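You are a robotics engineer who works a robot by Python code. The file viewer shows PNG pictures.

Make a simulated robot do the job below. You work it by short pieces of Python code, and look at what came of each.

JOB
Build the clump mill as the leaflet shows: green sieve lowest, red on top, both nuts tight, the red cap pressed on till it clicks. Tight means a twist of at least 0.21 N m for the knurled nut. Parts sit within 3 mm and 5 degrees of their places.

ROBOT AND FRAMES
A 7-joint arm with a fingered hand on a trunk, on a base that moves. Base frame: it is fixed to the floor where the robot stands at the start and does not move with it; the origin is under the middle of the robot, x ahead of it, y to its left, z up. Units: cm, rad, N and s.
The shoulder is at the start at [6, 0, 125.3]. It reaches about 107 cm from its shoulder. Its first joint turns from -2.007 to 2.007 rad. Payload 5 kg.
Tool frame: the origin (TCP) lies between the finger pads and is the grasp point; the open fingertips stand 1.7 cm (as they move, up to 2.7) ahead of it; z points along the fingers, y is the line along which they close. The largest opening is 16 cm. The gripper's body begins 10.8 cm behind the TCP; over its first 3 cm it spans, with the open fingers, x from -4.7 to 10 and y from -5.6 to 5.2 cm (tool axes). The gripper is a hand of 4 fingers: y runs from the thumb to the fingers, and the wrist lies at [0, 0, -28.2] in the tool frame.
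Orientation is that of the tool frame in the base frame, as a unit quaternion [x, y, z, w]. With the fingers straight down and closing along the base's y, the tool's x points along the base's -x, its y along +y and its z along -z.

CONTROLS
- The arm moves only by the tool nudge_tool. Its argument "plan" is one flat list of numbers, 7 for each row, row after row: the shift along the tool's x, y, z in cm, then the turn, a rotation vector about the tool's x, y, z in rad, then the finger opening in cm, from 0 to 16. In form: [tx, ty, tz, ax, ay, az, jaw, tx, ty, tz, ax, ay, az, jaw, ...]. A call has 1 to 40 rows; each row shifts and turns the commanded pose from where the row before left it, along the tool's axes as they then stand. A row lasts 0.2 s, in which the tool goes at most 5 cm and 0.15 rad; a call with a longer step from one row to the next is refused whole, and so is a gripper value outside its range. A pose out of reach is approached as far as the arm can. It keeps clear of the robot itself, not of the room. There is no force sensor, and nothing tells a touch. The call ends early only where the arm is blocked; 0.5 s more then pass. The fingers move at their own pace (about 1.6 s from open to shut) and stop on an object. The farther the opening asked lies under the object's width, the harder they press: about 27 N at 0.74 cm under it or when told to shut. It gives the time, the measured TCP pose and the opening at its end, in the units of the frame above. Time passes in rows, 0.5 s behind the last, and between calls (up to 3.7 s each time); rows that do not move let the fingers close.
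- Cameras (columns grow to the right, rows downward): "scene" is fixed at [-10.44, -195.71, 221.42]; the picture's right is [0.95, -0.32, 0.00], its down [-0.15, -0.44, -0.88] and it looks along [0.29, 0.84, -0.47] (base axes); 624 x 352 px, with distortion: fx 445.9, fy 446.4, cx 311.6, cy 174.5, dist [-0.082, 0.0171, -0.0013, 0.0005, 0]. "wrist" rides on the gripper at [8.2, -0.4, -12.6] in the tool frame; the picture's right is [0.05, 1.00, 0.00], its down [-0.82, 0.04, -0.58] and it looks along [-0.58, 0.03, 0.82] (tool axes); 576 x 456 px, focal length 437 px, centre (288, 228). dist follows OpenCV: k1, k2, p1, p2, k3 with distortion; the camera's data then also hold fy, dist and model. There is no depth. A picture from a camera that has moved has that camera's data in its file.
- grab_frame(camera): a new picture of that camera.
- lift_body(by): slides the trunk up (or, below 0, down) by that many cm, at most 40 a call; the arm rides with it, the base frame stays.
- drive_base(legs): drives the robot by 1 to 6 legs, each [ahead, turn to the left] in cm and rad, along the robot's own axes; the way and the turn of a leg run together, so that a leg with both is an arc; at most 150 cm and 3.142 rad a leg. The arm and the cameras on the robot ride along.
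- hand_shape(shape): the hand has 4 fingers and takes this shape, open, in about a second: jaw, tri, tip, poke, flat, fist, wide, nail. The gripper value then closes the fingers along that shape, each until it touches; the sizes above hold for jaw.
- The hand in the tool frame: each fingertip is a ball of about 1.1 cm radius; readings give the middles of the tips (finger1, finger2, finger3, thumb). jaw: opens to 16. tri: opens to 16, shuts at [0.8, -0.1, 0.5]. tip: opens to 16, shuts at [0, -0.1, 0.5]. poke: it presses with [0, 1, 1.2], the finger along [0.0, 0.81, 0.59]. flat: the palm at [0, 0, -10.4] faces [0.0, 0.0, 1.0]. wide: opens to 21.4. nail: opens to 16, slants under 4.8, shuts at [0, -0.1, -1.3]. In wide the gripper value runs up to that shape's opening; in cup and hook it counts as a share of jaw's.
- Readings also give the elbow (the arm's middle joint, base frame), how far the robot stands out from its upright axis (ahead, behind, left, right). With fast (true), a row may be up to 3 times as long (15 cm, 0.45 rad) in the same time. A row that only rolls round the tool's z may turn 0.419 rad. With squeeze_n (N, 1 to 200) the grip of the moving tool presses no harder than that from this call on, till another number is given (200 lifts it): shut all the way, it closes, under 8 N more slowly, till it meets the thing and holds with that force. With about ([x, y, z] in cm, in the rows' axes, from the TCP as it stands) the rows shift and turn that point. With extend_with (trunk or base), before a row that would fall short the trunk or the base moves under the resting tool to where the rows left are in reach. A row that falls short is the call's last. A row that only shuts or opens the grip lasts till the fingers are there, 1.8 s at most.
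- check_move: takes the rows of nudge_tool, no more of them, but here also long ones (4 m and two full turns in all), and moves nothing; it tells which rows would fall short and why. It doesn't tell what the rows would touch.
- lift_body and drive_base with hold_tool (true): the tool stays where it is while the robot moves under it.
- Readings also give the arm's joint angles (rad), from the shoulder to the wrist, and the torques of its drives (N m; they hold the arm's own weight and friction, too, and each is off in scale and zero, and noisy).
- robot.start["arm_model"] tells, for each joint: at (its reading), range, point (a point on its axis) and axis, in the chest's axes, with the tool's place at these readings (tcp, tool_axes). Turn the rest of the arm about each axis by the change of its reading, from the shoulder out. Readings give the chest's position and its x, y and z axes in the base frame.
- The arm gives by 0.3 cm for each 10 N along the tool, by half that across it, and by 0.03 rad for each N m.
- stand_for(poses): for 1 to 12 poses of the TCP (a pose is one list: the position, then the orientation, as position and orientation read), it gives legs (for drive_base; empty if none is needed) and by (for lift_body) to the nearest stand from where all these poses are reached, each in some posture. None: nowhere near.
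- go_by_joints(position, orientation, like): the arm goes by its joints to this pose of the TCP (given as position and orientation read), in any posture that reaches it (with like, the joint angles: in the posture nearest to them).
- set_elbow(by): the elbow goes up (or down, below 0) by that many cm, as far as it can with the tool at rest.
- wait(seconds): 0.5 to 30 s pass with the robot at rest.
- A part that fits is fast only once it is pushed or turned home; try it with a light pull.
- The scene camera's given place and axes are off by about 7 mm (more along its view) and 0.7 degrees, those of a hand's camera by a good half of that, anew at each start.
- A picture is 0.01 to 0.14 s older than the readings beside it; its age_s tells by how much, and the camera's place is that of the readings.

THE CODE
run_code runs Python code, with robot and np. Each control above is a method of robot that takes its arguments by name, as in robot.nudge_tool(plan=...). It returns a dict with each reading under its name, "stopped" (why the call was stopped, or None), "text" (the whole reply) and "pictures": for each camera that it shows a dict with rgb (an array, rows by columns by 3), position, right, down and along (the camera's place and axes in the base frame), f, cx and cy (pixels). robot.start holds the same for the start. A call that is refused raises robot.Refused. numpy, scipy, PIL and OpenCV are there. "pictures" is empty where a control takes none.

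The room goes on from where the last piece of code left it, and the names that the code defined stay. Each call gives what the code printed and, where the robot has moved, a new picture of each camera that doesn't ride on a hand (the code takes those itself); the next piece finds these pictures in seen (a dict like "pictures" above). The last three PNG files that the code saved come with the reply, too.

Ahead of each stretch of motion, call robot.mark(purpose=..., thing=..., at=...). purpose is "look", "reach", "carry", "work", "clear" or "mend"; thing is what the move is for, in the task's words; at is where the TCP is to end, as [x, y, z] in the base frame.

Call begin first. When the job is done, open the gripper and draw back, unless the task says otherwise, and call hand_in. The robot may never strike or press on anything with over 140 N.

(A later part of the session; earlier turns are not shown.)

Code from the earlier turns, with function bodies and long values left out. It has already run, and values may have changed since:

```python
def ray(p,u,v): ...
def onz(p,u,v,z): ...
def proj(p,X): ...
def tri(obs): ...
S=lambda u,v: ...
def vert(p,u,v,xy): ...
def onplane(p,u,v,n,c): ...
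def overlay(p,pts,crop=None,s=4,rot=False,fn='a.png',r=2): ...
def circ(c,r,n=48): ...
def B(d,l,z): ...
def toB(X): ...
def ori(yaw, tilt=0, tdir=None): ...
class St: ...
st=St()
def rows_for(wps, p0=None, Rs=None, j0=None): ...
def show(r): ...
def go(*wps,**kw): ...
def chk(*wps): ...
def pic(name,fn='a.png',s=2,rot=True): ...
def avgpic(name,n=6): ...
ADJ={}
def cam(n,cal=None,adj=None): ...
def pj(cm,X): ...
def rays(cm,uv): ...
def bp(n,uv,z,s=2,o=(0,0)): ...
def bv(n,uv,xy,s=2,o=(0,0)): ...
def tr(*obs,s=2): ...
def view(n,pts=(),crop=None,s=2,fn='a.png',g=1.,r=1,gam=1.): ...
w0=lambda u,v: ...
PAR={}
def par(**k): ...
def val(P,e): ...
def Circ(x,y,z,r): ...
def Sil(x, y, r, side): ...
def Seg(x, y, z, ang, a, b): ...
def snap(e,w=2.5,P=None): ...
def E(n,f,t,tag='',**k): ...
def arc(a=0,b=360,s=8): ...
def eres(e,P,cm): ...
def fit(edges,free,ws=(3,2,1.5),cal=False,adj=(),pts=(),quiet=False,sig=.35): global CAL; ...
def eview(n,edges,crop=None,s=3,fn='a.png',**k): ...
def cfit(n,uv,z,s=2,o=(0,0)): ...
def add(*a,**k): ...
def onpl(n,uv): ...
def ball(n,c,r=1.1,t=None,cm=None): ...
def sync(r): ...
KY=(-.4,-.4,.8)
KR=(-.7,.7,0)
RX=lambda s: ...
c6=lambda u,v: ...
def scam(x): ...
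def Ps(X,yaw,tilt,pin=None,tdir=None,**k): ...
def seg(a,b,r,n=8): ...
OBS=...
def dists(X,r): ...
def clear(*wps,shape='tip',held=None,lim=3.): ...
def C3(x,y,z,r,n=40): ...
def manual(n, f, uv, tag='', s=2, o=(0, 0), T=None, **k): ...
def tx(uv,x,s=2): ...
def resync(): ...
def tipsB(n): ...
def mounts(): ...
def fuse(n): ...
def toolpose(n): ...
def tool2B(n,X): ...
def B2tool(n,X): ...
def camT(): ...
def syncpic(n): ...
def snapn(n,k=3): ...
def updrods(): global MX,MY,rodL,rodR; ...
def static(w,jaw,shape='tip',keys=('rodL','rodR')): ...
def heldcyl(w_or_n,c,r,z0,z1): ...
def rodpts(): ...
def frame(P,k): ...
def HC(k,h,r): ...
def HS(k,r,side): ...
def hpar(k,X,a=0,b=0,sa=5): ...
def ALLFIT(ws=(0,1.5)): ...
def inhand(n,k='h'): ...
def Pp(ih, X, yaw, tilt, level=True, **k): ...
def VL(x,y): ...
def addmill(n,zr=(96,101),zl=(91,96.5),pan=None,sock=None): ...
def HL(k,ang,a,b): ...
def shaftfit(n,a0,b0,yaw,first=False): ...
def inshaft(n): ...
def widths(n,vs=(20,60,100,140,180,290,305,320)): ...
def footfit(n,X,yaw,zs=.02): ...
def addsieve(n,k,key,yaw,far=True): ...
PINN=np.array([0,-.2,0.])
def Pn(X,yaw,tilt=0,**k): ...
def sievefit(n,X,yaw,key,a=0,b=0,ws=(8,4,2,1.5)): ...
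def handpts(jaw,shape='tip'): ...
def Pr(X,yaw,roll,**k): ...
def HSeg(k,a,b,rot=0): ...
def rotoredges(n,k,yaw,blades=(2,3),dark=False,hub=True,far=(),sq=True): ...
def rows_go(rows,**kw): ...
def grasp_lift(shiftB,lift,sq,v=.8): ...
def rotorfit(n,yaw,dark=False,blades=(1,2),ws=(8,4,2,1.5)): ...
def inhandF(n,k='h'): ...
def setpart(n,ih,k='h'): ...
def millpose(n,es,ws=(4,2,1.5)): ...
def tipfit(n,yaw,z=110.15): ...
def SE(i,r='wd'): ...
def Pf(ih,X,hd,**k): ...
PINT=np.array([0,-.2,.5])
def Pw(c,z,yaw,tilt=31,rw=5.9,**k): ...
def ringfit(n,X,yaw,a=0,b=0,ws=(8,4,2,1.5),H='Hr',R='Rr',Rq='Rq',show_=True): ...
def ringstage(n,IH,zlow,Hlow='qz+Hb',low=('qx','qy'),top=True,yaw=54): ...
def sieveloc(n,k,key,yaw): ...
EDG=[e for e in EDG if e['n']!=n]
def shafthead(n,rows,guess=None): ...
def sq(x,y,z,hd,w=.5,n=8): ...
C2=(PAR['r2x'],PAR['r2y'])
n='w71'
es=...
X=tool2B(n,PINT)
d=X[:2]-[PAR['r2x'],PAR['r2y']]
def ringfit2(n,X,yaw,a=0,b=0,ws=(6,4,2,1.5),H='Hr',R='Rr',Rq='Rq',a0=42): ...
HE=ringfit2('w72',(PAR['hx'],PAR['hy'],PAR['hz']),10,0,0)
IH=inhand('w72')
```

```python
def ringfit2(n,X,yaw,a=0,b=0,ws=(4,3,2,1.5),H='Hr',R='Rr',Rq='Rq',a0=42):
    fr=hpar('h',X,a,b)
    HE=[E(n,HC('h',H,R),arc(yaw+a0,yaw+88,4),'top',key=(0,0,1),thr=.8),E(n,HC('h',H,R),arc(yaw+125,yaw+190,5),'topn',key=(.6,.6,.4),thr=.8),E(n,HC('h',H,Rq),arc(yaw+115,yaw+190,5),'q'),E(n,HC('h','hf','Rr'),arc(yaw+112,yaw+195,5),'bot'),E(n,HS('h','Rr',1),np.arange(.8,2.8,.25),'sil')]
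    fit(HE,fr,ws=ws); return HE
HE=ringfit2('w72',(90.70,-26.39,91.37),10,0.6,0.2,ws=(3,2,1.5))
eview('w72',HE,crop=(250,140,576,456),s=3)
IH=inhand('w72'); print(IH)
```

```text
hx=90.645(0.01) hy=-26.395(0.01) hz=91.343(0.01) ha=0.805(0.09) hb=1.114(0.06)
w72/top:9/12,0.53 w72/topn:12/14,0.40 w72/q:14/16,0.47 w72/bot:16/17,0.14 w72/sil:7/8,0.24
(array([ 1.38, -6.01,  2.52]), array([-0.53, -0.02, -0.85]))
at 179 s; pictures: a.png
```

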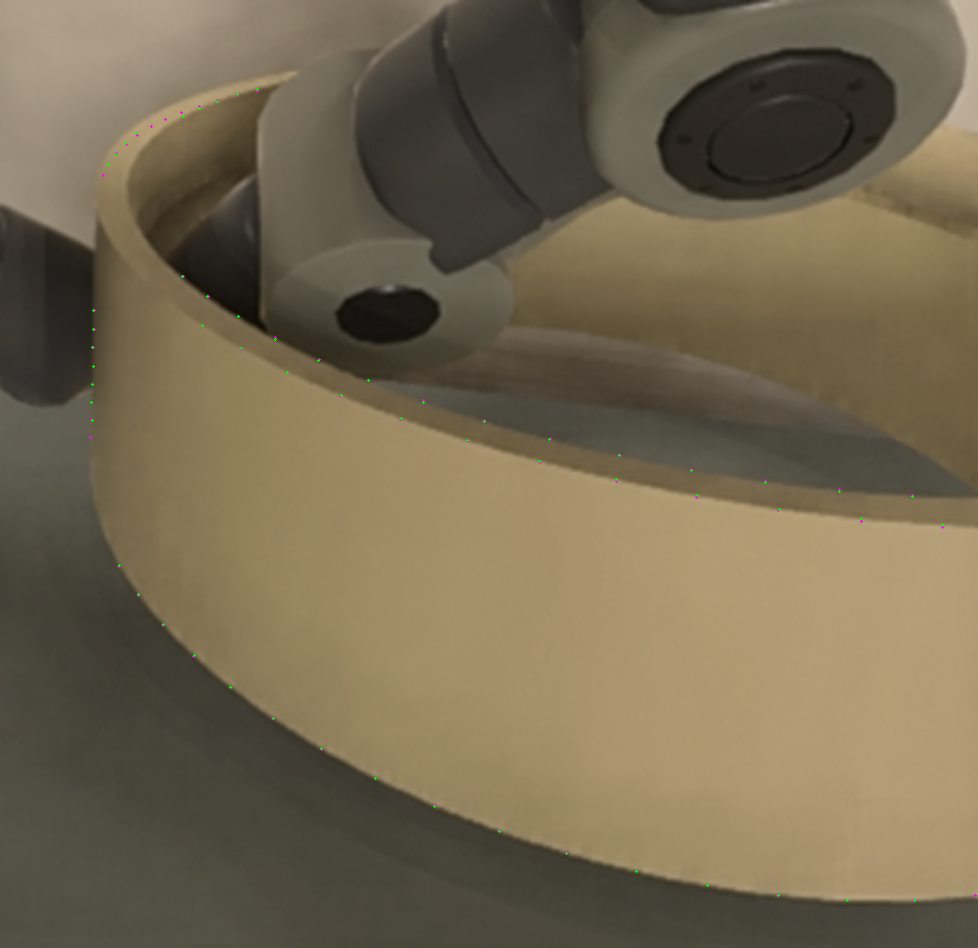

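```python
def ringfit2(n,X,yaw,a=0,b=0,ws=(4,3,2,1.5),H='Hr',R='Rr',Rq='Rq',a0=42,kt=(.5,.2,-.85)):
    fr=hpar('h',X,a,b)
    HE=[E(n,HC('h',H,R),arc(yaw+a0,yaw+88,4),'top',key=kt,thr=.8),E(n,HC('h',H,R),arc(yaw+125,yaw+190,5),'topn',thr=.8),E(n,HC('h',H,Rq),arc(yaw+115,yaw+190,5),'q'),E(n,HC('h','hf','Rr'),arc(yaw+112,yaw+195,5),'bot'),E(n,HS('h','Rr',1),np.arange(.8,2.8,.25),'sil')]
    fit(HE,fr,ws=ws); return HE
for kt in[(-.2,0,.9),(.2,0,-.9)]:
    HE=ringfit2('w72',(90.70,-26.39,91.45),10,0.6,-0.2,ws=(3,2,1.5),kt=kt)
    eview('w72',HE,crop=(270,150,370,230),s=8,fn='a.png' if kt[2]>0 else 'b.png')
```

```text
hx=90.641(0.01) hy=-26.396(0.01) hz=91.355(0.01) ha=0.781(0.09) hb=1.054(0.06)
w72/top:8/12,0.42 w72/topn:12/14,0.41 w72/q:14/16,0.48 w72/bot:16/17,0.14 w72/sil:7/8,0.18
hx=90.547(0.01) hy=-26.437(0.01) hz=91.562(0.01) ha=0.160(0.10) hb=0.095(0.05)
w72/top:9/12,0.10 w72/topn:12/14,0.61 w72/q:14/16,0.68 w72/bot:16/17,0.04 w72/sil:7/8,0.14
at 179 s; pictures: a.png, b.png
```

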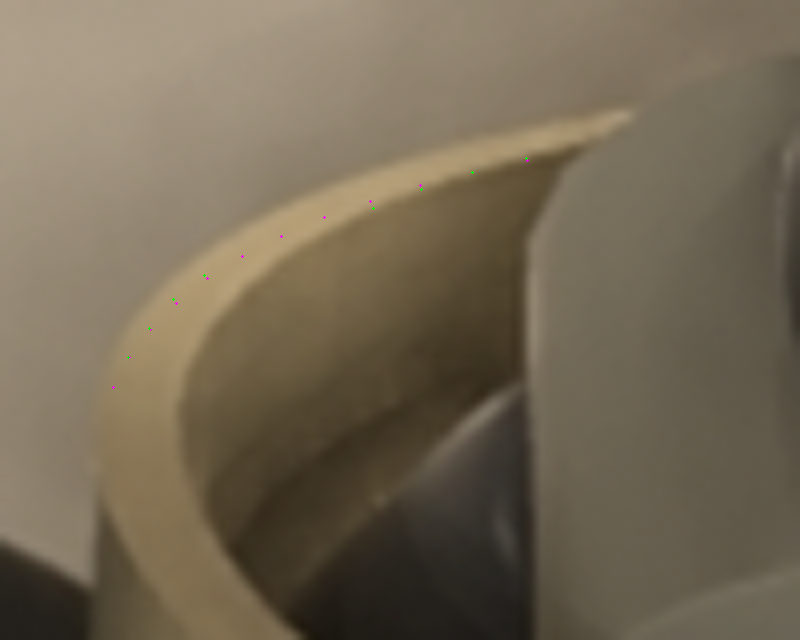

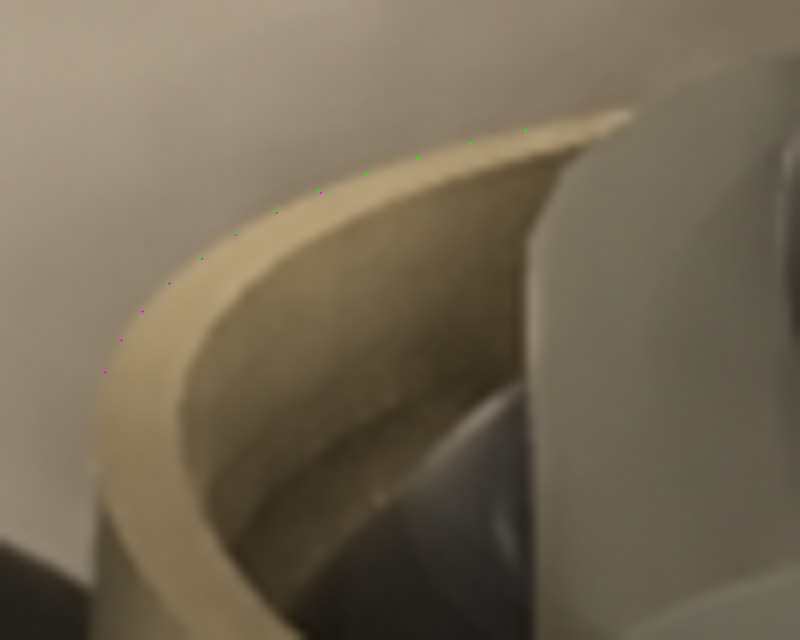

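```python
kt=(.2,0,-.9)
HE=ringfit2('w72',(90.55,-26.44,91.56),10,0.1,0.1,ws=(2,1.5),kt=kt); I2=inhand('w72'); print(I2)
print('table',B2tool('w71',[PAR['r2x'],PAR['r2y'],PAR['zm']]))
HE=ringfit2('w50',(57.15,26.13,92.97),54.5,0,0,ws=(4,3,2,1.5),kt=kt); I1=inhand('w50'); print(I1,B2tool('w50',[57.15,26.13,92.97]),ADJ.get('w50'))
eview('w50',HE,s=2)
```

```text
hx=90.546(0.01) hy=-26.438(0.01) hz=91.562(0.01) ha=0.154(0.10) hb=0.095(0.05)
w72/top:9/12,0.10 w72/topn:12/14,0.61 w72/q:14/16,0.68 w72/bot:16/17,0.05 w72/sil:7/8,0.14
(array([ 1.36, -6.03,  2.28]), array([-0.52, -0.01, -0.86]))
table [ 1.25 -6.12  2.7 ]
hx=57.083(0.01) hy=26.080(0.01) hz=92.994(0.02) ha=0.200(0.06) hb=0.320(0.10)
w50/top:7/12,0.28 w50/topn:11/14,0.59 w50/q:14/16,0.40 w50/bot:16/17,0.05 w50/sil:8/8,0.09
(array([ 1.24, -6.12,  2.27]), array([-0.51, -0.01, -0.86])) [ 1.19 -6.15  2.33] None
at 179 s; pictures: a.png
```

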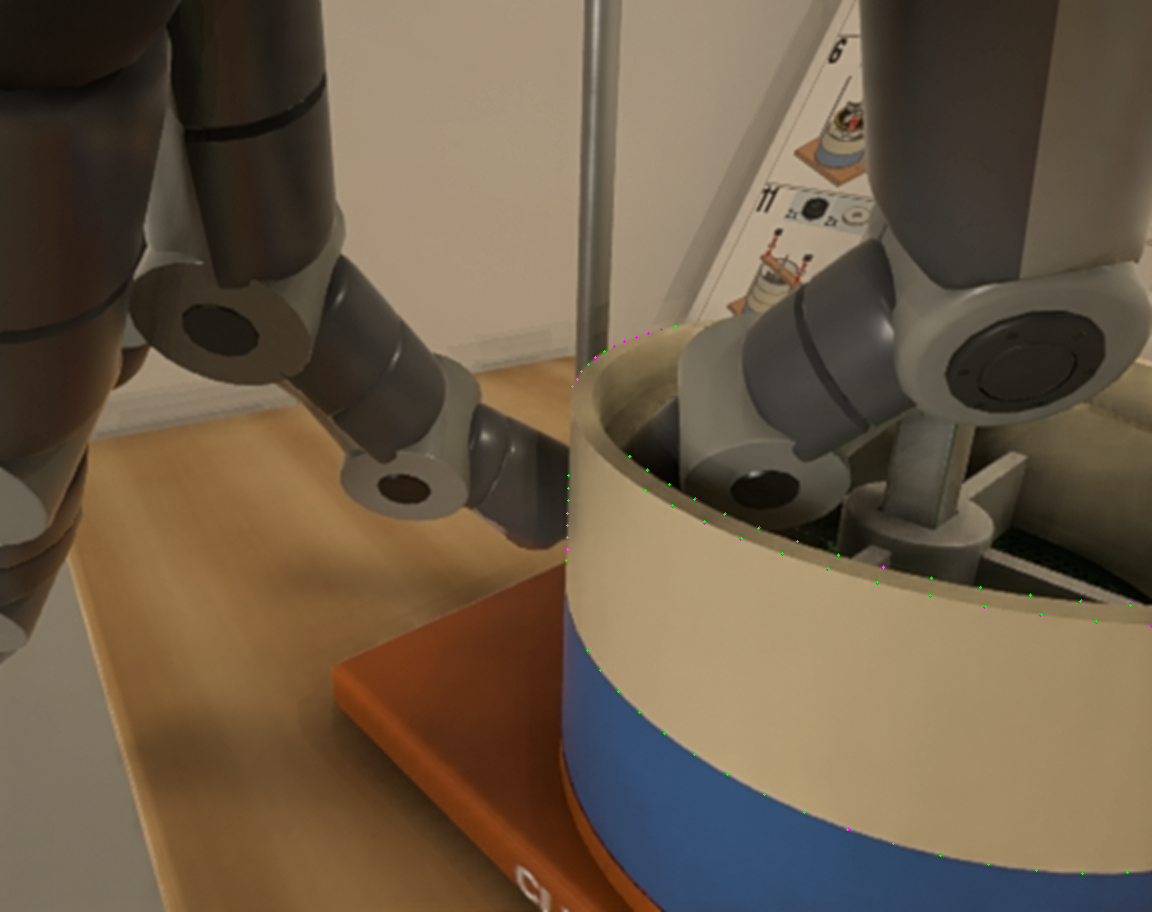

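```python
IH=(I2[0]+[-.05,-.03,.06],I2[1])
OBS.pop('ring2',None)
QX,QY=PAR['u1x'],PAR['u1y']
HP=heldcyl('w72',(PAR['hx'],PAR['hy']),6.42,PAR['hz'],PAR['hz']+4)
wps=[Pp(IH,(87,-23,97),12,31,v=3.5),Pp(IH,(62,6,111),38,31,v=4.3),Pp(IH,(QX,QY-.3,112.2),54,31,v=3.5,blend=.8),Pp(IH,(QX,QY,98.0),54,31,v=2.8)]
clear(*wps,held=HP)
```

```text
23 rows, reach 59.1 {'shaft': (0.4, 22), 'pan': (2.1, 22), 'held-rodL': (0.2, 1), 'held-shaft': (0.5, 1), 'held-pan': (-1.7, 0)} every row is in reach
at 179 s; pictures: scene
```

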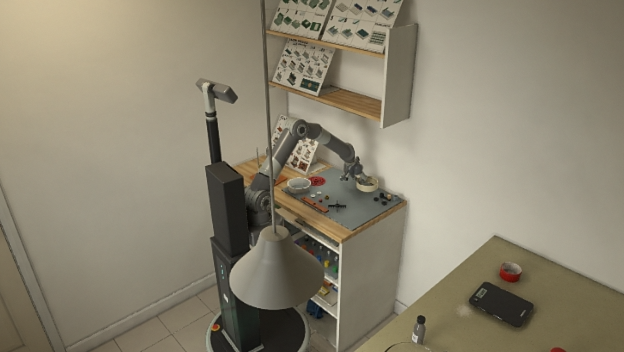

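```python
X=tool2B('w72',IH[0]); HP=heldcyl('w72',X[:2],6.42,X[2],X[2]+4); HP=HP[:-1]
clear(*wps,held=HP)
rows,path=rows_for(wps)
for (p,R) in path[10:]: print(np.round(toB(p+R.apply(IH[0])),2),end=' ')
print(); print(static(Pp(IH,(QX,QY,96.57),54,31),0.4,keys=('shaft','rodL','rodR')),static(Pp(IH,(QX,QY,96.57),54,31),2.3,keys=('shaft','rodL','rodR')))
```

```text
23 rows, reach 59.1 {'shaft': (0.4, 22), 'pan': (2.1, 22), 'held-rodR': (1.6, 19), 'held-rodL': (1.9, 22), 'held-shaft': (1.7, 15), 'held-pan': (1.0, 22)} every row is in reach

[ 64.88   2.71 109.4 ] [ 62.85   5.83 110.45] [ 61.38   9.11 111.11] [ 60.43  12.54 111.4 ] [ 59.59  16.01 111.61] [ 58.73  19.48 111.82] [ 57.87  22.97 112.03] [ 57.28  25.45 111.34] [ 57.15  25.9  108.96] [ 57.15  25.96 106.22] [ 57.15  26.02 103.48] [ 57.15  26.07 100.74] [57.15 26.13 98.  ] 
{'shaft': 0.37, 'rodL': 4.46, 'rodR': 5.33} {'shaft': 0.3, 'rodL': 4.72, 'rodR': 5.24}
at 179 s; pictures: scene
```

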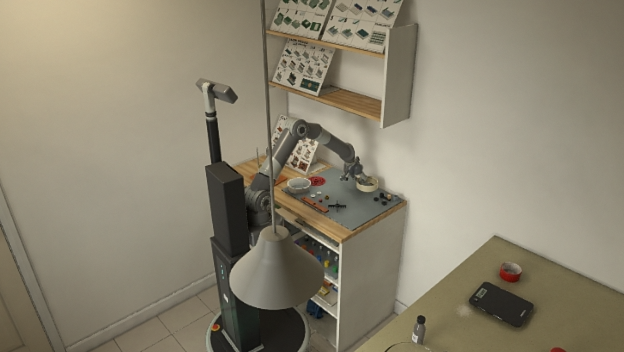

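```python
wps=[Pp(IH,(87,-23,97),12,31,v=3.5),Pp(IH,(62,6,111.3),38,31,v=4.3),Pp(IH,(QX-.4,QY+.3,112.6),54,31,v=3.5,blend=.8),Pp(IH,(QX-.4,QY+.3,106),54,31,v=2.8),Pp(IH,(QX,QY+.1,97.9),54,31,v=2.4)]
clear(*wps,held=HP)
robot.mark(purpose='carry',thing='second beige ring',at=[float(x) for x in Pp(IH,(QX,QY,96.57),54,31)['p']])
r=go(*wps)
snapn('w73'); n='w73'
X=tool2B(n,IH[0]); print(X)
view(n,[C3('u1x','u1y','u1z+Hr','Rr',90),C3('u1x','u1y','u1z+hf','Rr',90),circ(X+[0,0,.4],6.4,90),circ(X+[0,0,4],6.4,90),rodpts()],s=2)
```

```text
24 rows, reach 59.1 {'shaft': (0.3, 23), 'pan': (2.0, 23), 'held-rodR': (1.9, 23), 'held-rodL': (1.7, 20), 'held-shaft': (2.0, 15), 'held-pan': (0.9, 23)} every row is in reach

t 184.6 pos [ 35.9   47.9  100.61] B [ 52.02  29.61 100.61] err [-0.1  -0.17  0.07] rerr [ 0.26 -0.17 -0.02] grip 0.39 elbowB [ 24.81  -8.82 147.16] stopped None
   q [-1.065, 0.344, 0.005, 1.937, -0.143, 0.361, -1.606] tau [-0.35, -32.26, -0.08, -9.22, -0.03, -1.06, -0.06] chest [16.84, -16.15, 112.34]
[array([ 33.39,  34.62, 107.19]), array([ 33.39,  34.62, 107.19])] 5.726260457277453
[57.   26.14 98.04]
at 185 s; pictures: scene, a.png
```

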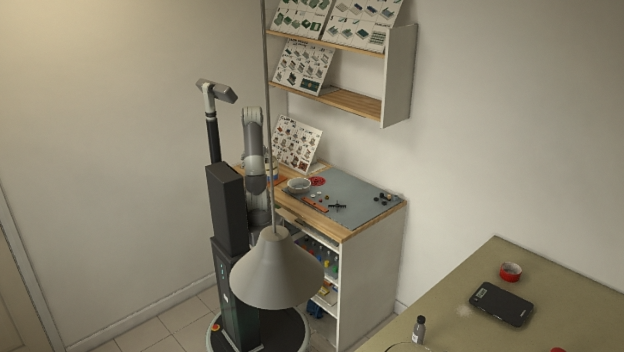

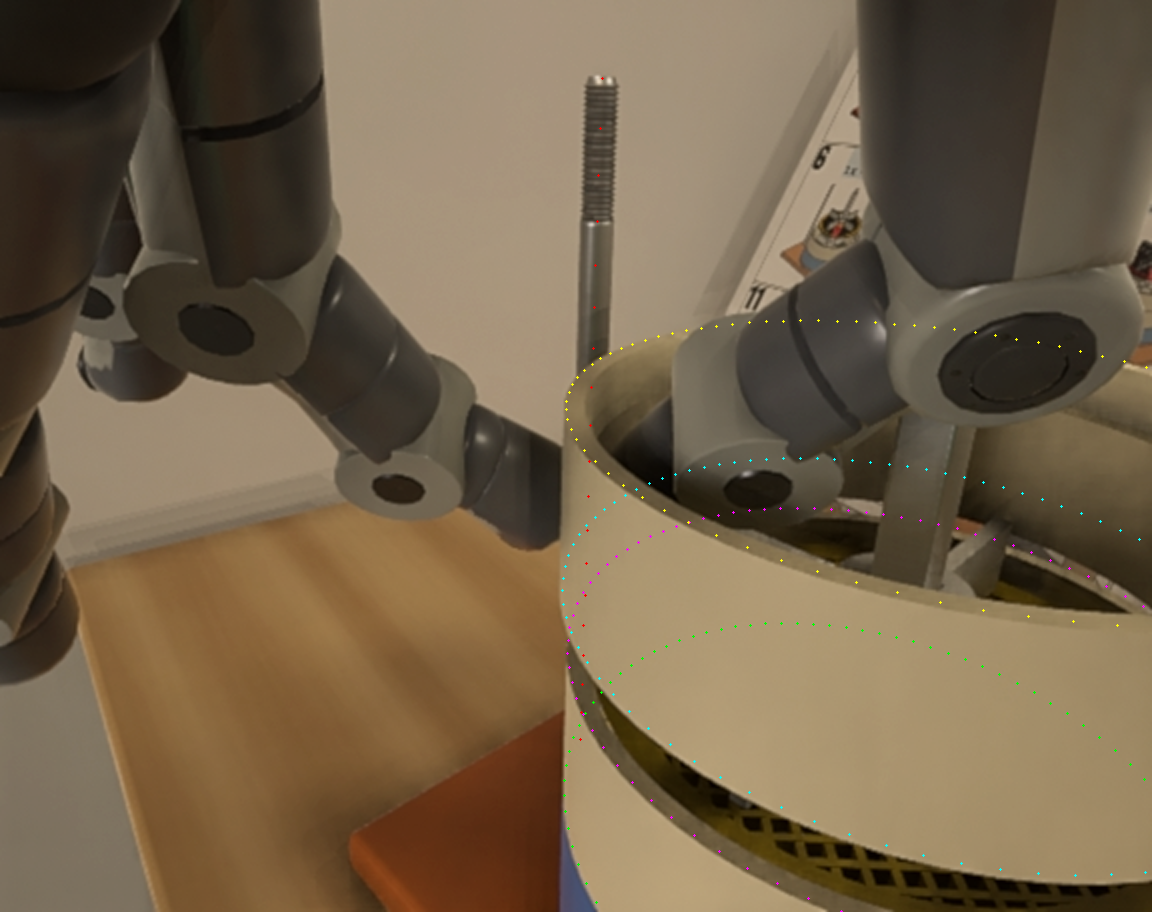

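```python
def stage2(n,IH,zl,low,yaw=54,toprim=True):
    n0=len(EDG)
    for sd in(1,-1): add(n,Sil(*RX(-1),'rrod',sd),np.arange(zl+5.2,104.1,.2),'rodL') if zl+5.2<103.6 else None
    if toprim:
        add(n,Circ(low+'x',low+'y',low+'z+Hr','Rr'),arc(yaw+112,yaw+165,4),'lo')
    add(n,Sil(low+'x',low+'y','Rr',1),np.arange(zl-3.2,zl-.6,.3),'lsil')
    millpose(n,EDG[n0:],(4,2,1.5))
    t,Rt=toolpose(n); z=Rt@IH[1]; HE=ringfit2(n,t+Rt@IH[0],yaw,*np.degrees([-z[1],z[0]]),ws=(3,2,1.5),kt=(.2,0,-.9)); return HE+EDG[n0:]
HE=stage2('w73',IH,96.97,'u1')
eview('w73',HE,crop=(250,140,576,456),s=3)
print(inhand('w73'),tool2B('w73',IH[0]))
```

```text
w73 adj [ 0.01 -0.03  0.02] [ 0.01  0.02 -0.12] rodL:10,0.11 rodL:10,0.11 lo:11,0.09 lsil:9,0.22
hx=56.912(0.01) hy=26.080(0.01) hz=98.082(0.02) ha=0.068(0.06) hb=-0.014(0.12)
w73/top:4/12,0.31 w73/topn:12/14,0.40 w73/q:13/16,0.63 w73/bot:16/17,0.12 w73/sil:8/8,0.13
(array([ 1.42, -6.01,  2.26]), array([-0.52, -0.01, -0.85])) [57.04 26.16 98.08]
at 185 s; pictures: a.png
```

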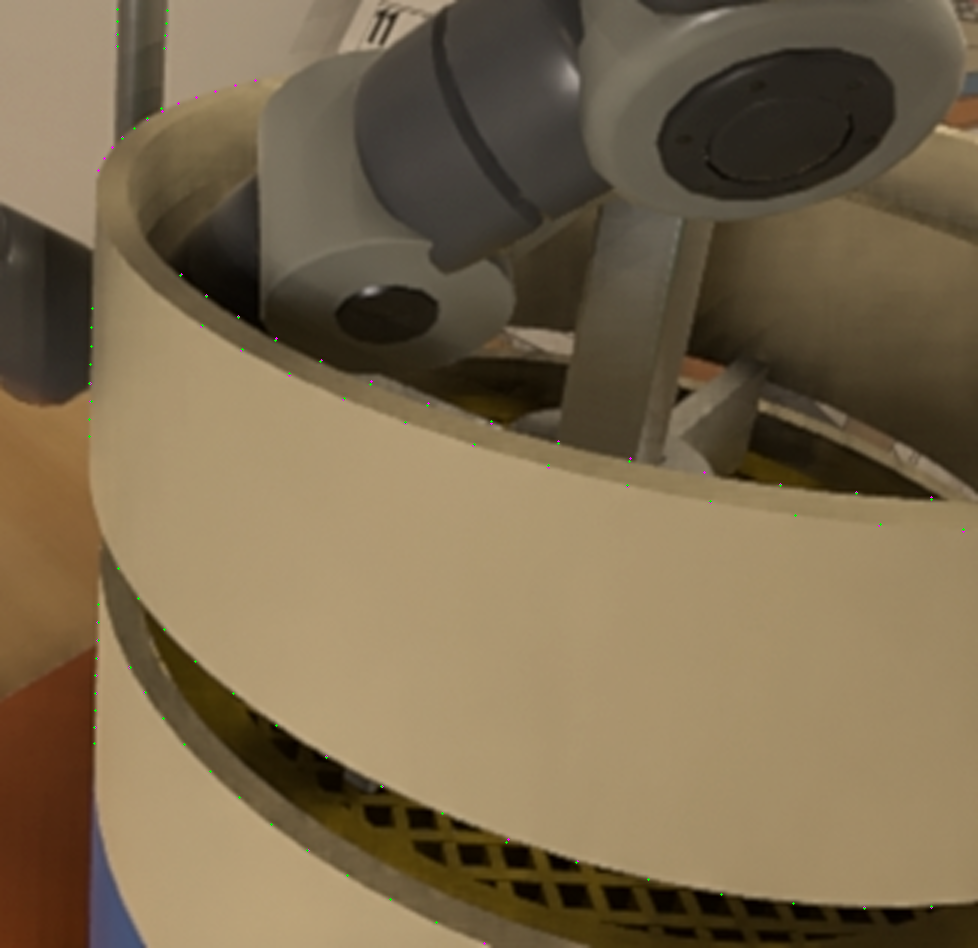

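```python
r=go(dict(p=st.p+B(.17,.02,-.88),v=.45))
snapn('w74')
HE=stage2('w74',IH,96.97,'u1')
eview('w74',HE,crop=(250,140,576,456),s=3)
print(inhand('w74'),tool2B('w74',IH[0]))
```

```text
t 185.9 pos [36.04 47.92 99.82] B [52.16 29.57 99.82] err [-0.1  -0.24  0.16] rerr [ 0.18 -0.24 -0.05] grip 0.39 elbowB [ 24.77  -8.25 147.16] stopped None
   q [-1.059, 0.356, 0.009, 1.946, -0.138, 0.337, -1.6] tau [0.41, -32.5, -0.22, -9.06, 0.19, -1.27, -0.04] chest [16.85, -16.15, 112.34]
[array([ 33.53,  34.56, 106.2 ]), array([ 33.53,  34.56, 106.2 ])] 3.917161610623782
w74 adj [ 0.02 -0.01  0.03] [-0.02  0.03 -0.12] rodL:10,0.08 rodL:10,0.10 lo:14,0.11 lsil:9,0.13
hx=57.055(0.01) hy=26.015(0.01) hz=97.143(0.02) ha=0.011(0.05) hb=0.049(0.11)
w74/top:4/12,0.15 w74/topn:12/14,0.45 w74/q:14/16,0.45 w74/bot:16/17,0.06 w74/sil:8/8,0.12
(array([ 1.41, -6.  ,  2.29]), array([-0.52, -0.01, -0.85])) [57.17 26.07 97.16]
at 186 s; pictures: scene, a.png
```

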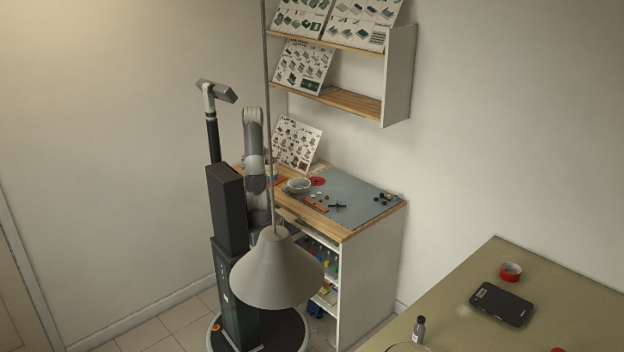

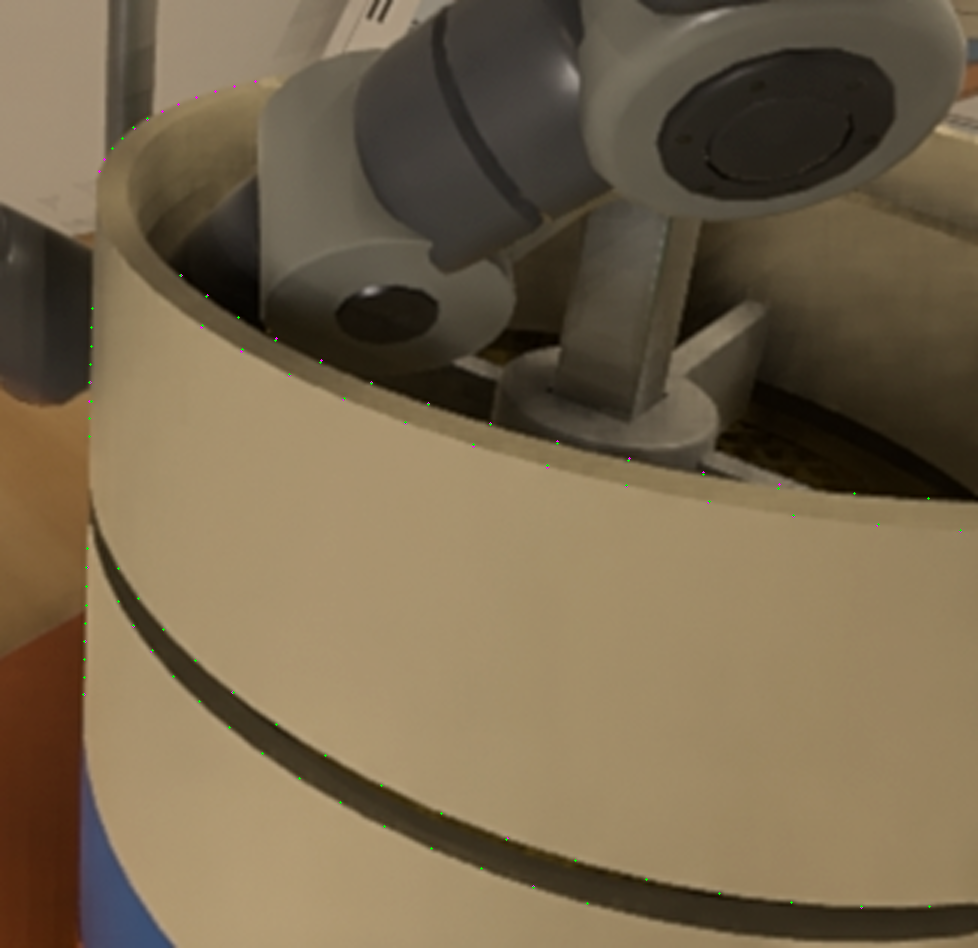

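```python
r=go(dict(p=st.p+B(.02,.08,-.62),v=.22))
snapn('w75')
HE=stage2('w75',IH,96.97,'u1',toprim=False)
eview('w75',HE,crop=(250,140,576,456),s=3)
print(inhand('w75'),tool2B('w75',IH[0]))
```

```text
t 186.8 pos [36.2  48.15 99.13] B [52.4  29.72 99.13] err [ 0.07 -0.09  0.09] rerr [ 0.18 -0.24 -0.05] grip 0.39 elbowB [ 25.01  -8.07 146.95] stopped None
   q [-1.059, 0.368, 0.007, 1.946, -0.138, 0.323, -1.593] tau [-0.87, -31.49, -0.42, -8.13, -0.01, -0.84, 0.06] chest [16.84, -16.16, 112.34]
[array([ 33.49,  34.82, 105.59]), array([ 33.49,  34.82, 105.59])] 3.567699449723847
w75 adj [-0.01  0.01 -0.01] [-0.   -0.02 -0.07] rodL:10,0.08 rodL:10,0.15 lsil:9,0.12
hx=57.345(0.06) hy=26.542(0.09) hz=96.350(0.05) ha=0.487(0.19) hb=0.326(0.13)
w75/top:4/12,0.24 w75/topn:12/14,0.38 w75/q:15/16,0.32 w75/bot:0/17,0.00 w75/sil:8/8,0.09
(array([ 1.17, -5.96,  2.62]), array([-0.52, -0.02, -0.85])) [57.27 26.27 96.52]
at 187 s; pictures: scene, a.png
```

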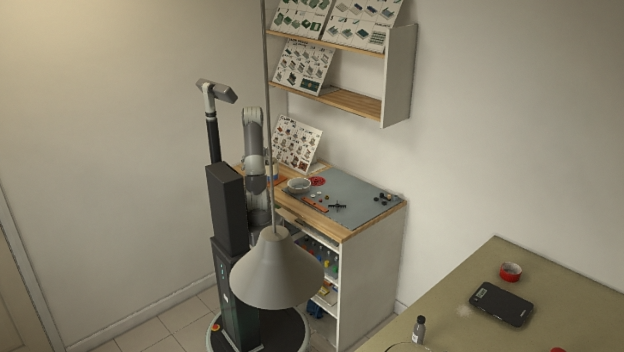

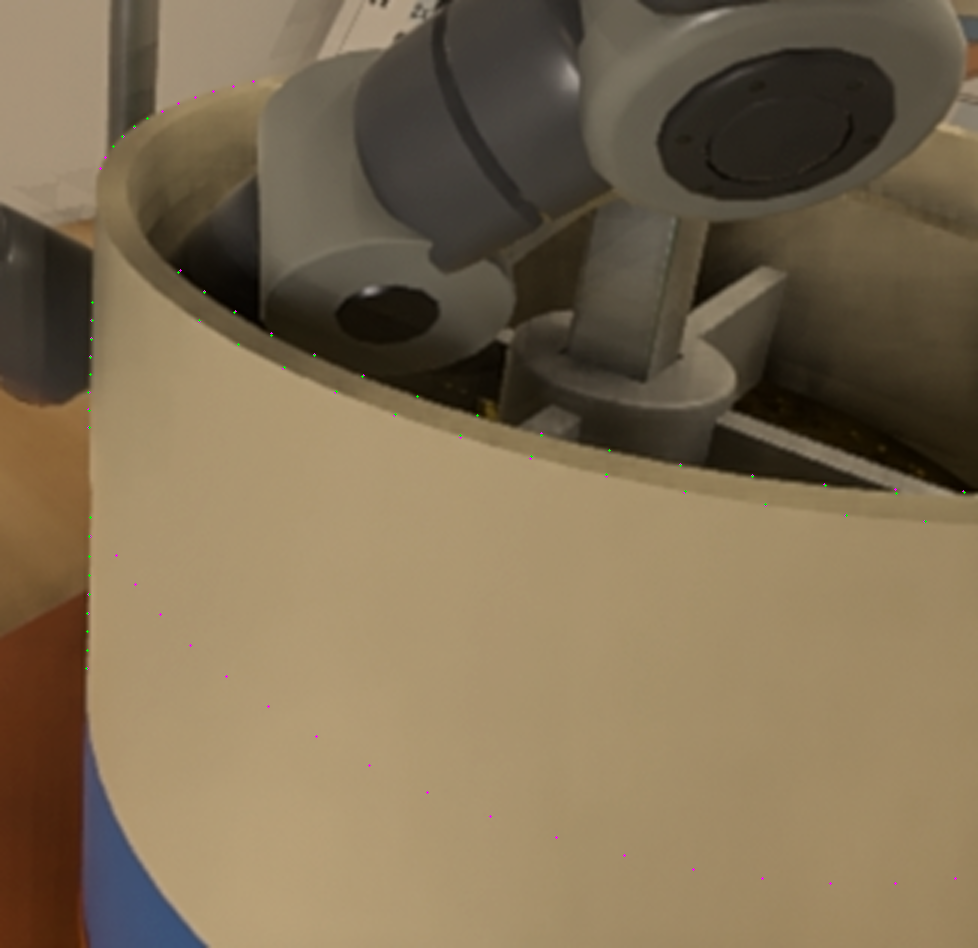

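```python
par(u2x=57.15,u2y=26.13,u2z=96.57)
OBS['pan']=('v',57.15,26.15,100.57,6.42)
RXY=(75.92,2.42)
for yw in(10,15,20,25,30,35):
    w=Pn((*RXY,89.25),yw); print(yw,static(w,4.2,'nail',keys=('hopper','leaflet')),static(w,2.5,'nailheld',keys=('hopper','leaflet')))
c=toB(st.p)
w1=[dict(jaw=2.3,n=1),dict(n=1),dict(p=B(c[0]-.1,c[1]+.1,c[2]+3.6),v=1.8),dict(p=B(c[0]-1.5,c[1]-.3,113),v=3.5)]
clear(*w1)
```

```text
10 {'hopper': 5.07, 'leaflet': 0.4} {'hopper': 4.26, 'leaflet': -0.57}
15 {'hopper': 4.33, 'leaflet': 1.37} {'hopper': 3.58, 'leaflet': 0.11}
20 {'hopper': 3.55, 'leaflet': 2.34} {'hopper': 2.84, 'leaflet': 0.88}
25 {'hopper': 2.72, 'leaflet': 3.3} {'hopper': 2.1, 'leaflet': 1.73}
30 {'hopper': 1.87, 'leaflet': 4.26} {'hopper': 1.34, 'leaflet': 2.6}
35 {'hopper': 0.98, 'leaflet': 5.23} {'hopper': 0.58, 'leaflet': 3.48}
7 rows, reach 54.5 {'shaft': (0.1, 2), 'pan': (-3.1, 0)} every row is in reach
at 187 s; pictures: scene
```

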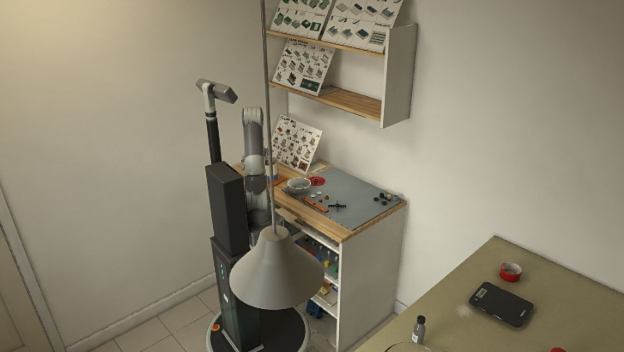

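```python
robot.mark(purpose='clear',thing='second beige ring',at=[float(x) for x in B(c[0]-1.2,c[1]-.2,112.5)])
w1=[dict(jaw=2.3,n=1),dict(n=1),dict(p=B(c[0]-.3,c[1]+.2,c[2]+3.4),v=1.8),dict(p=B(c[0]-1.2,c[1]-.2,112.5),v=3.5)]
r=go(*w1)
snapn('w76'); view('w76',[C3('u2x','u2y','u2z+Hr','Rr',90),rodpts()],s=2,fn='a.png')
```

```text
t 189.5 pos [ 35.05  47.32 112.54] B [ 51.01  29.42 112.54] err [-0.06 -0.25  0.04] rerr [ 0.07 -0.33  0.02] grip 2.21 elbowB [ 21.18 -13.28 149.89] stopped None
   q [-1.086, 0.185, 0.002, 1.819, -0.223, 0.686, -1.688] tau [-0.29, -28.18, -0.28, -9.89, 0.05, -0.96, 0.08] chest [16.85, -16.13, 112.32]
[array([ 32.47,  34.05, 119.01]), array([ 32.47,  34.05, 119.01])] 4.301833323180637
at 189 s; pictures: scene, a.png
```

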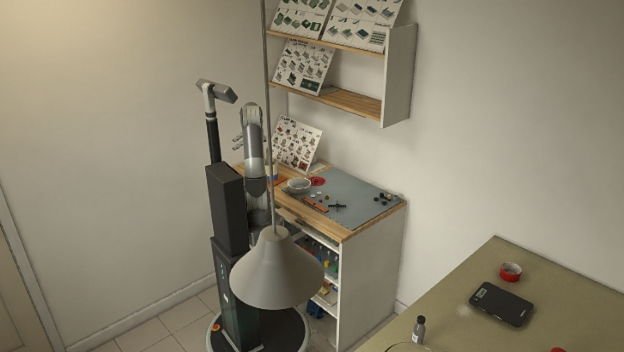

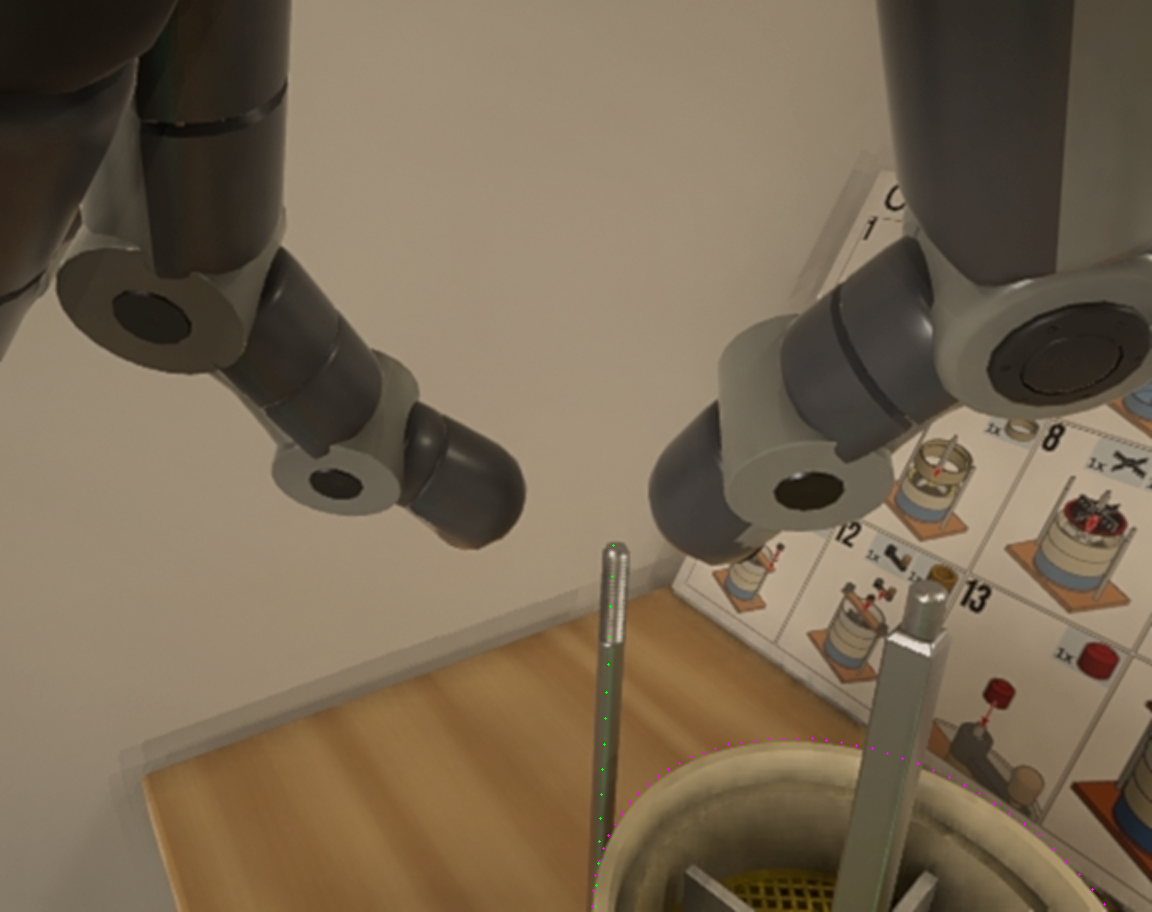

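```python
robot.mark(purpose='reach',thing='red sieve',at=[float(x) for x in B(*RXY,89.25)])
r=go(Ps((57,20,114),46,22,v=4))
r=robot.hand_shape(shape='nail'); st.jaw=16; st.r=r
wps=[Pn((67,8,108),34,8,v=4.,jaw=6),Pn((RXY[0]-.3,RXY[1],97),26,0,v=4.,jaw=4.2),Pn((*RXY,92.2),26,0,v=2.5)]
clear(*wps,shape='nail')
```

```text
t 190.6 pos [ 44.19  40.8  114.78] B [ 56.79  19.8  114.78] err [-0.04 -0.09  0.32] rerr [ 0.19 -0.08  0.24] grip 2.21 elbowB [ 22.33 -14.89 149.74] stopped None
   q [-0.942, 0.164, -0.052, 1.735, -0.239, 0.998, -1.878] tau [0.24, -26.96, -0.38, -9.98, 0.19, -0.6, -0.01] chest [16.82, -16.13, 112.32]
10 rows, reach 66.6 {'rodR': (0.5, 4), 'shaft': (1.5, 1), 'redhub': (2.5, 9), 'shelf': (2.6, 6)} every row is in reach
at 191 s; pictures: scene
```

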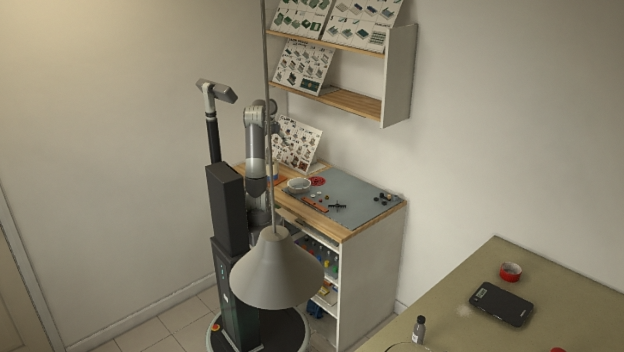

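```python
wps=[Pn((63,5,112.5),34,13,v=4.2,jaw=8),Pn((73,1.8,100),26,3,v=4.2,jaw=4.2),Pn((*RXY,92.2),26,0,v=2.8)]
clear(*wps,shape='nail')
```

```text
11 rows, reach 66.4 {'redhub': (2.5, 10)} every row is in reach
at 191 s; pictures: scene
```

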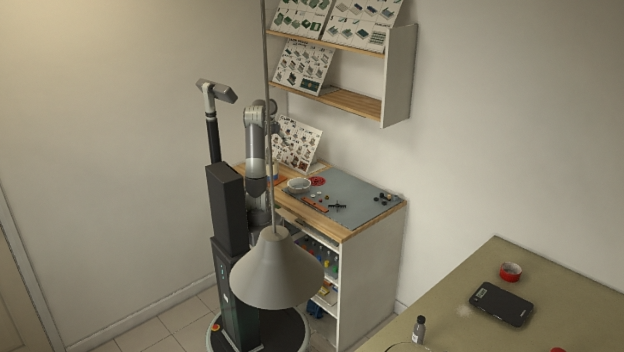

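```python
r=go(*wps)
snapn('w77'); par(r3x=RXY[0],r3y=RXY[1])
es=sieveloc('w77','r3',KR,26)
fit(es,'r3x r3y',ws=(7,4,2,1.5))
eview('w77',es,s=2); print(tool2B('w77',PINN))
```

```text
t 194.2 pos [68.37 32.64 92.28] B [75.71  2.67 92.28] err [-0.14  0.02  0.08] rerr [-0.11 -0.3   0.15] grip 4.51 elbowB [ 41.41  -7.93 136.85] stopped None
   q [-0.644, 0.784, -0.229, 1.332, -0.159, 1.229, -2.089] tau [-0.02, -42.52, -2.86, -8.31, 0.26, -0.12, -0.02] chest [16.91, -16.14, 112.28]
[array([ 63.39,  26.14, 104.99]), array([ 63.39,  26.14, 104.99])] 1.0102123436484731
r3x=75.842(0.00) r3y=2.512(0.00)
w77/near:27/27,0.26 w77/far:11/11,0.46 w77/hole:18/18,0.57
[75.8   2.5  92.34]
at 194 s; pictures: scene, a.png
```

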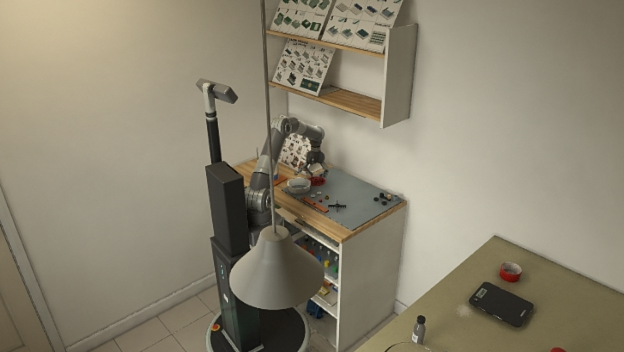

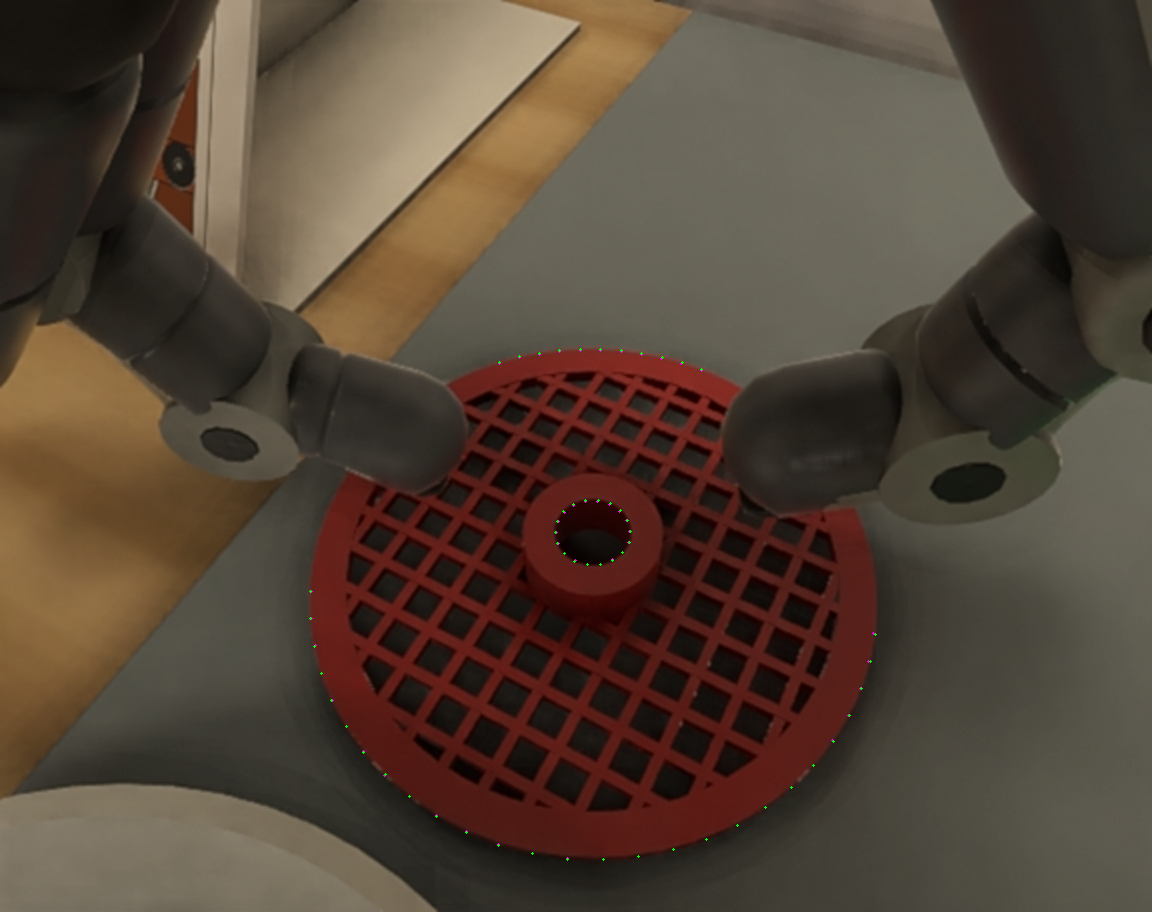

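```python
r=go(Pn((RXY[0]+.02,RXY[1]+.02,89.3),26,0,v=1.2))
snapn('w78')
es=sieveloc('w78','r3',KR,26)
fit(es,'r3x r3y',ws=(5,3,2,1.5))
eview('w78',es,s=2); print(tool2B('w78',PINN),r['fingertips'])
for n,k in(('w53','y2'),('w78','r3')):
    HE=sievefit(n,(PAR[k+'x'],PAR[k+'y'],89.04),0 if n=='w53' else 26,KY if n=='w53' else KR,ws=(3,2,1.5)); print(n,inhand(n))
```

```text
t 195.3 pos [68.5  32.57 89.45] B [75.81  2.55 89.45] err [-0.02 -0.08  0.15] rerr [-0.06 -0.41  0.15] grip 4.16 elbowB [ 42.16  -7.51 135.86] stopped None
   q [-0.637, 0.82, -0.215, 1.344, -0.138, 1.166, -2.068] tau [-0.17, -43.12, -2.37, -8.11, 0.25, -0.11, 0.01] chest [16.92, -16.14, 112.28]
[array([ 63.5 ,  26.11, 102.08]), array([ 63.5 ,  26.11, 102.08])] 0.8645300316764133
r3x=75.878(0.00) r3y=2.391(0.00)
w78/near:27/27,0.23 w78/far:11/11,0.21 w78/hole:18/18,0.54
[75.91  2.41 89.48] [[3.02, 12.33, -1.38], [0.06, 3.17, -1.18], [-2.93, 12.24, -1.3], [0.07, -3.32, -1.43]]
hx=76.248(0.00) hy=-26.557(0.00) hz=89.044(0.01) ha=0.146(0.12) hb=0.038(0.07)
w53/near:33/33,0.19 w53/far:15/15,0.05 w53/hole:18/18,0.66 w53/hub:7/9,0.44
w53 (array([-0.06, -0.2 ,  0.32]), array([-0., -0., -1.]))
hx=75.873(0.00) hy=2.385(0.00) hz=89.065(0.01) ha=-0.069(0.11) hb=0.010(0.08)
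w78/near:33/33,0.21 w78/far:15/15,0.06 w78/hole:18/18,0.55 w78/hub:9/9,0.10
w78 (array([ 0.04, -0.21,  0.42]), array([-0.  , -0.01, -1.  ]))
at 195 s; pictures: scene, a.png
```

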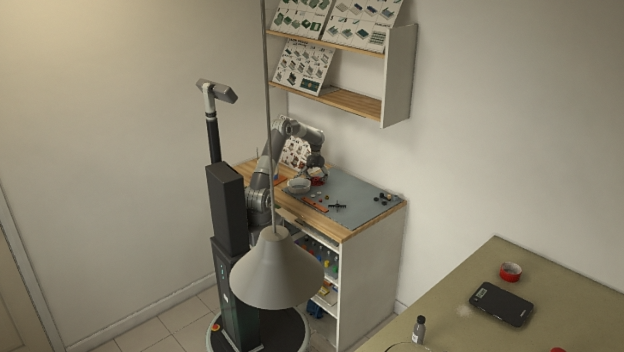

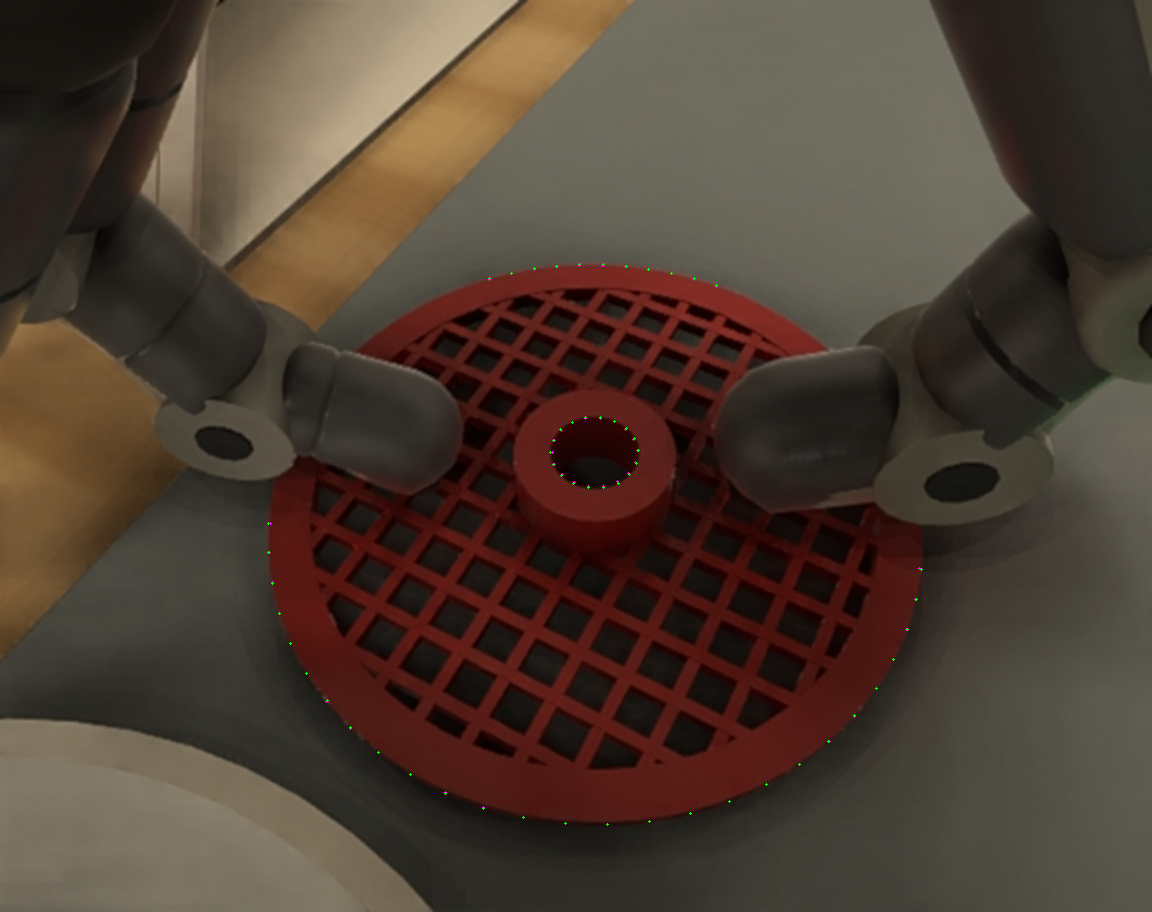

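```python
r=grasp_lift((0,0,-.2),2.4,6)
snapn('w79')
HE=sievefit('w79',tool2B('w79',[0,-.27,.8]),26,KR)
eview('w79',HE,s=2); IH=inhand('w79'); print(IH)
```

```text
t 197.8 pos [68.48 32.53 91.7 ] B [75.77  2.53 91.7 ] err [-0.04 -0.12  0.2 ] rerr [-0.22 -0.35  0.19] grip 2.16 elbowB [ 41.58  -7.99 136.75] stopped None
   q [-0.635, 0.791, -0.215, 1.337, -0.161, 1.21, -2.079] tau [-0.14, -42.9, -2.57, -8.85, 0.09, 0.12, -0.04] chest [16.94, -16.12, 112.28]
[[3.05, 10.39, 0.05], [0.01, 1.92, -1.33], [-3.02, 10.38, 0.16], [-0.01, -2.46, -1.4]]
[array([ 63.41,  26.05, 104.15]), array([ 63.41,  26.05, 104.15])] 2.0339455409356724
hx=76.065(0.01) hy=2.443(0.01) hz=90.412(0.02) ha=2.649(0.25) hb=-0.270(0.15)
w79/near:11/33,0.71 w79/far:7/15,0.12 w79/hole:3/18,0.30 w79/hub:7/9,0.36
(array([-0.23, -0.25,  1.23]), array([ 0.02, -0.05, -1.  ]))
at 198 s; pictures: scene, a.png
```

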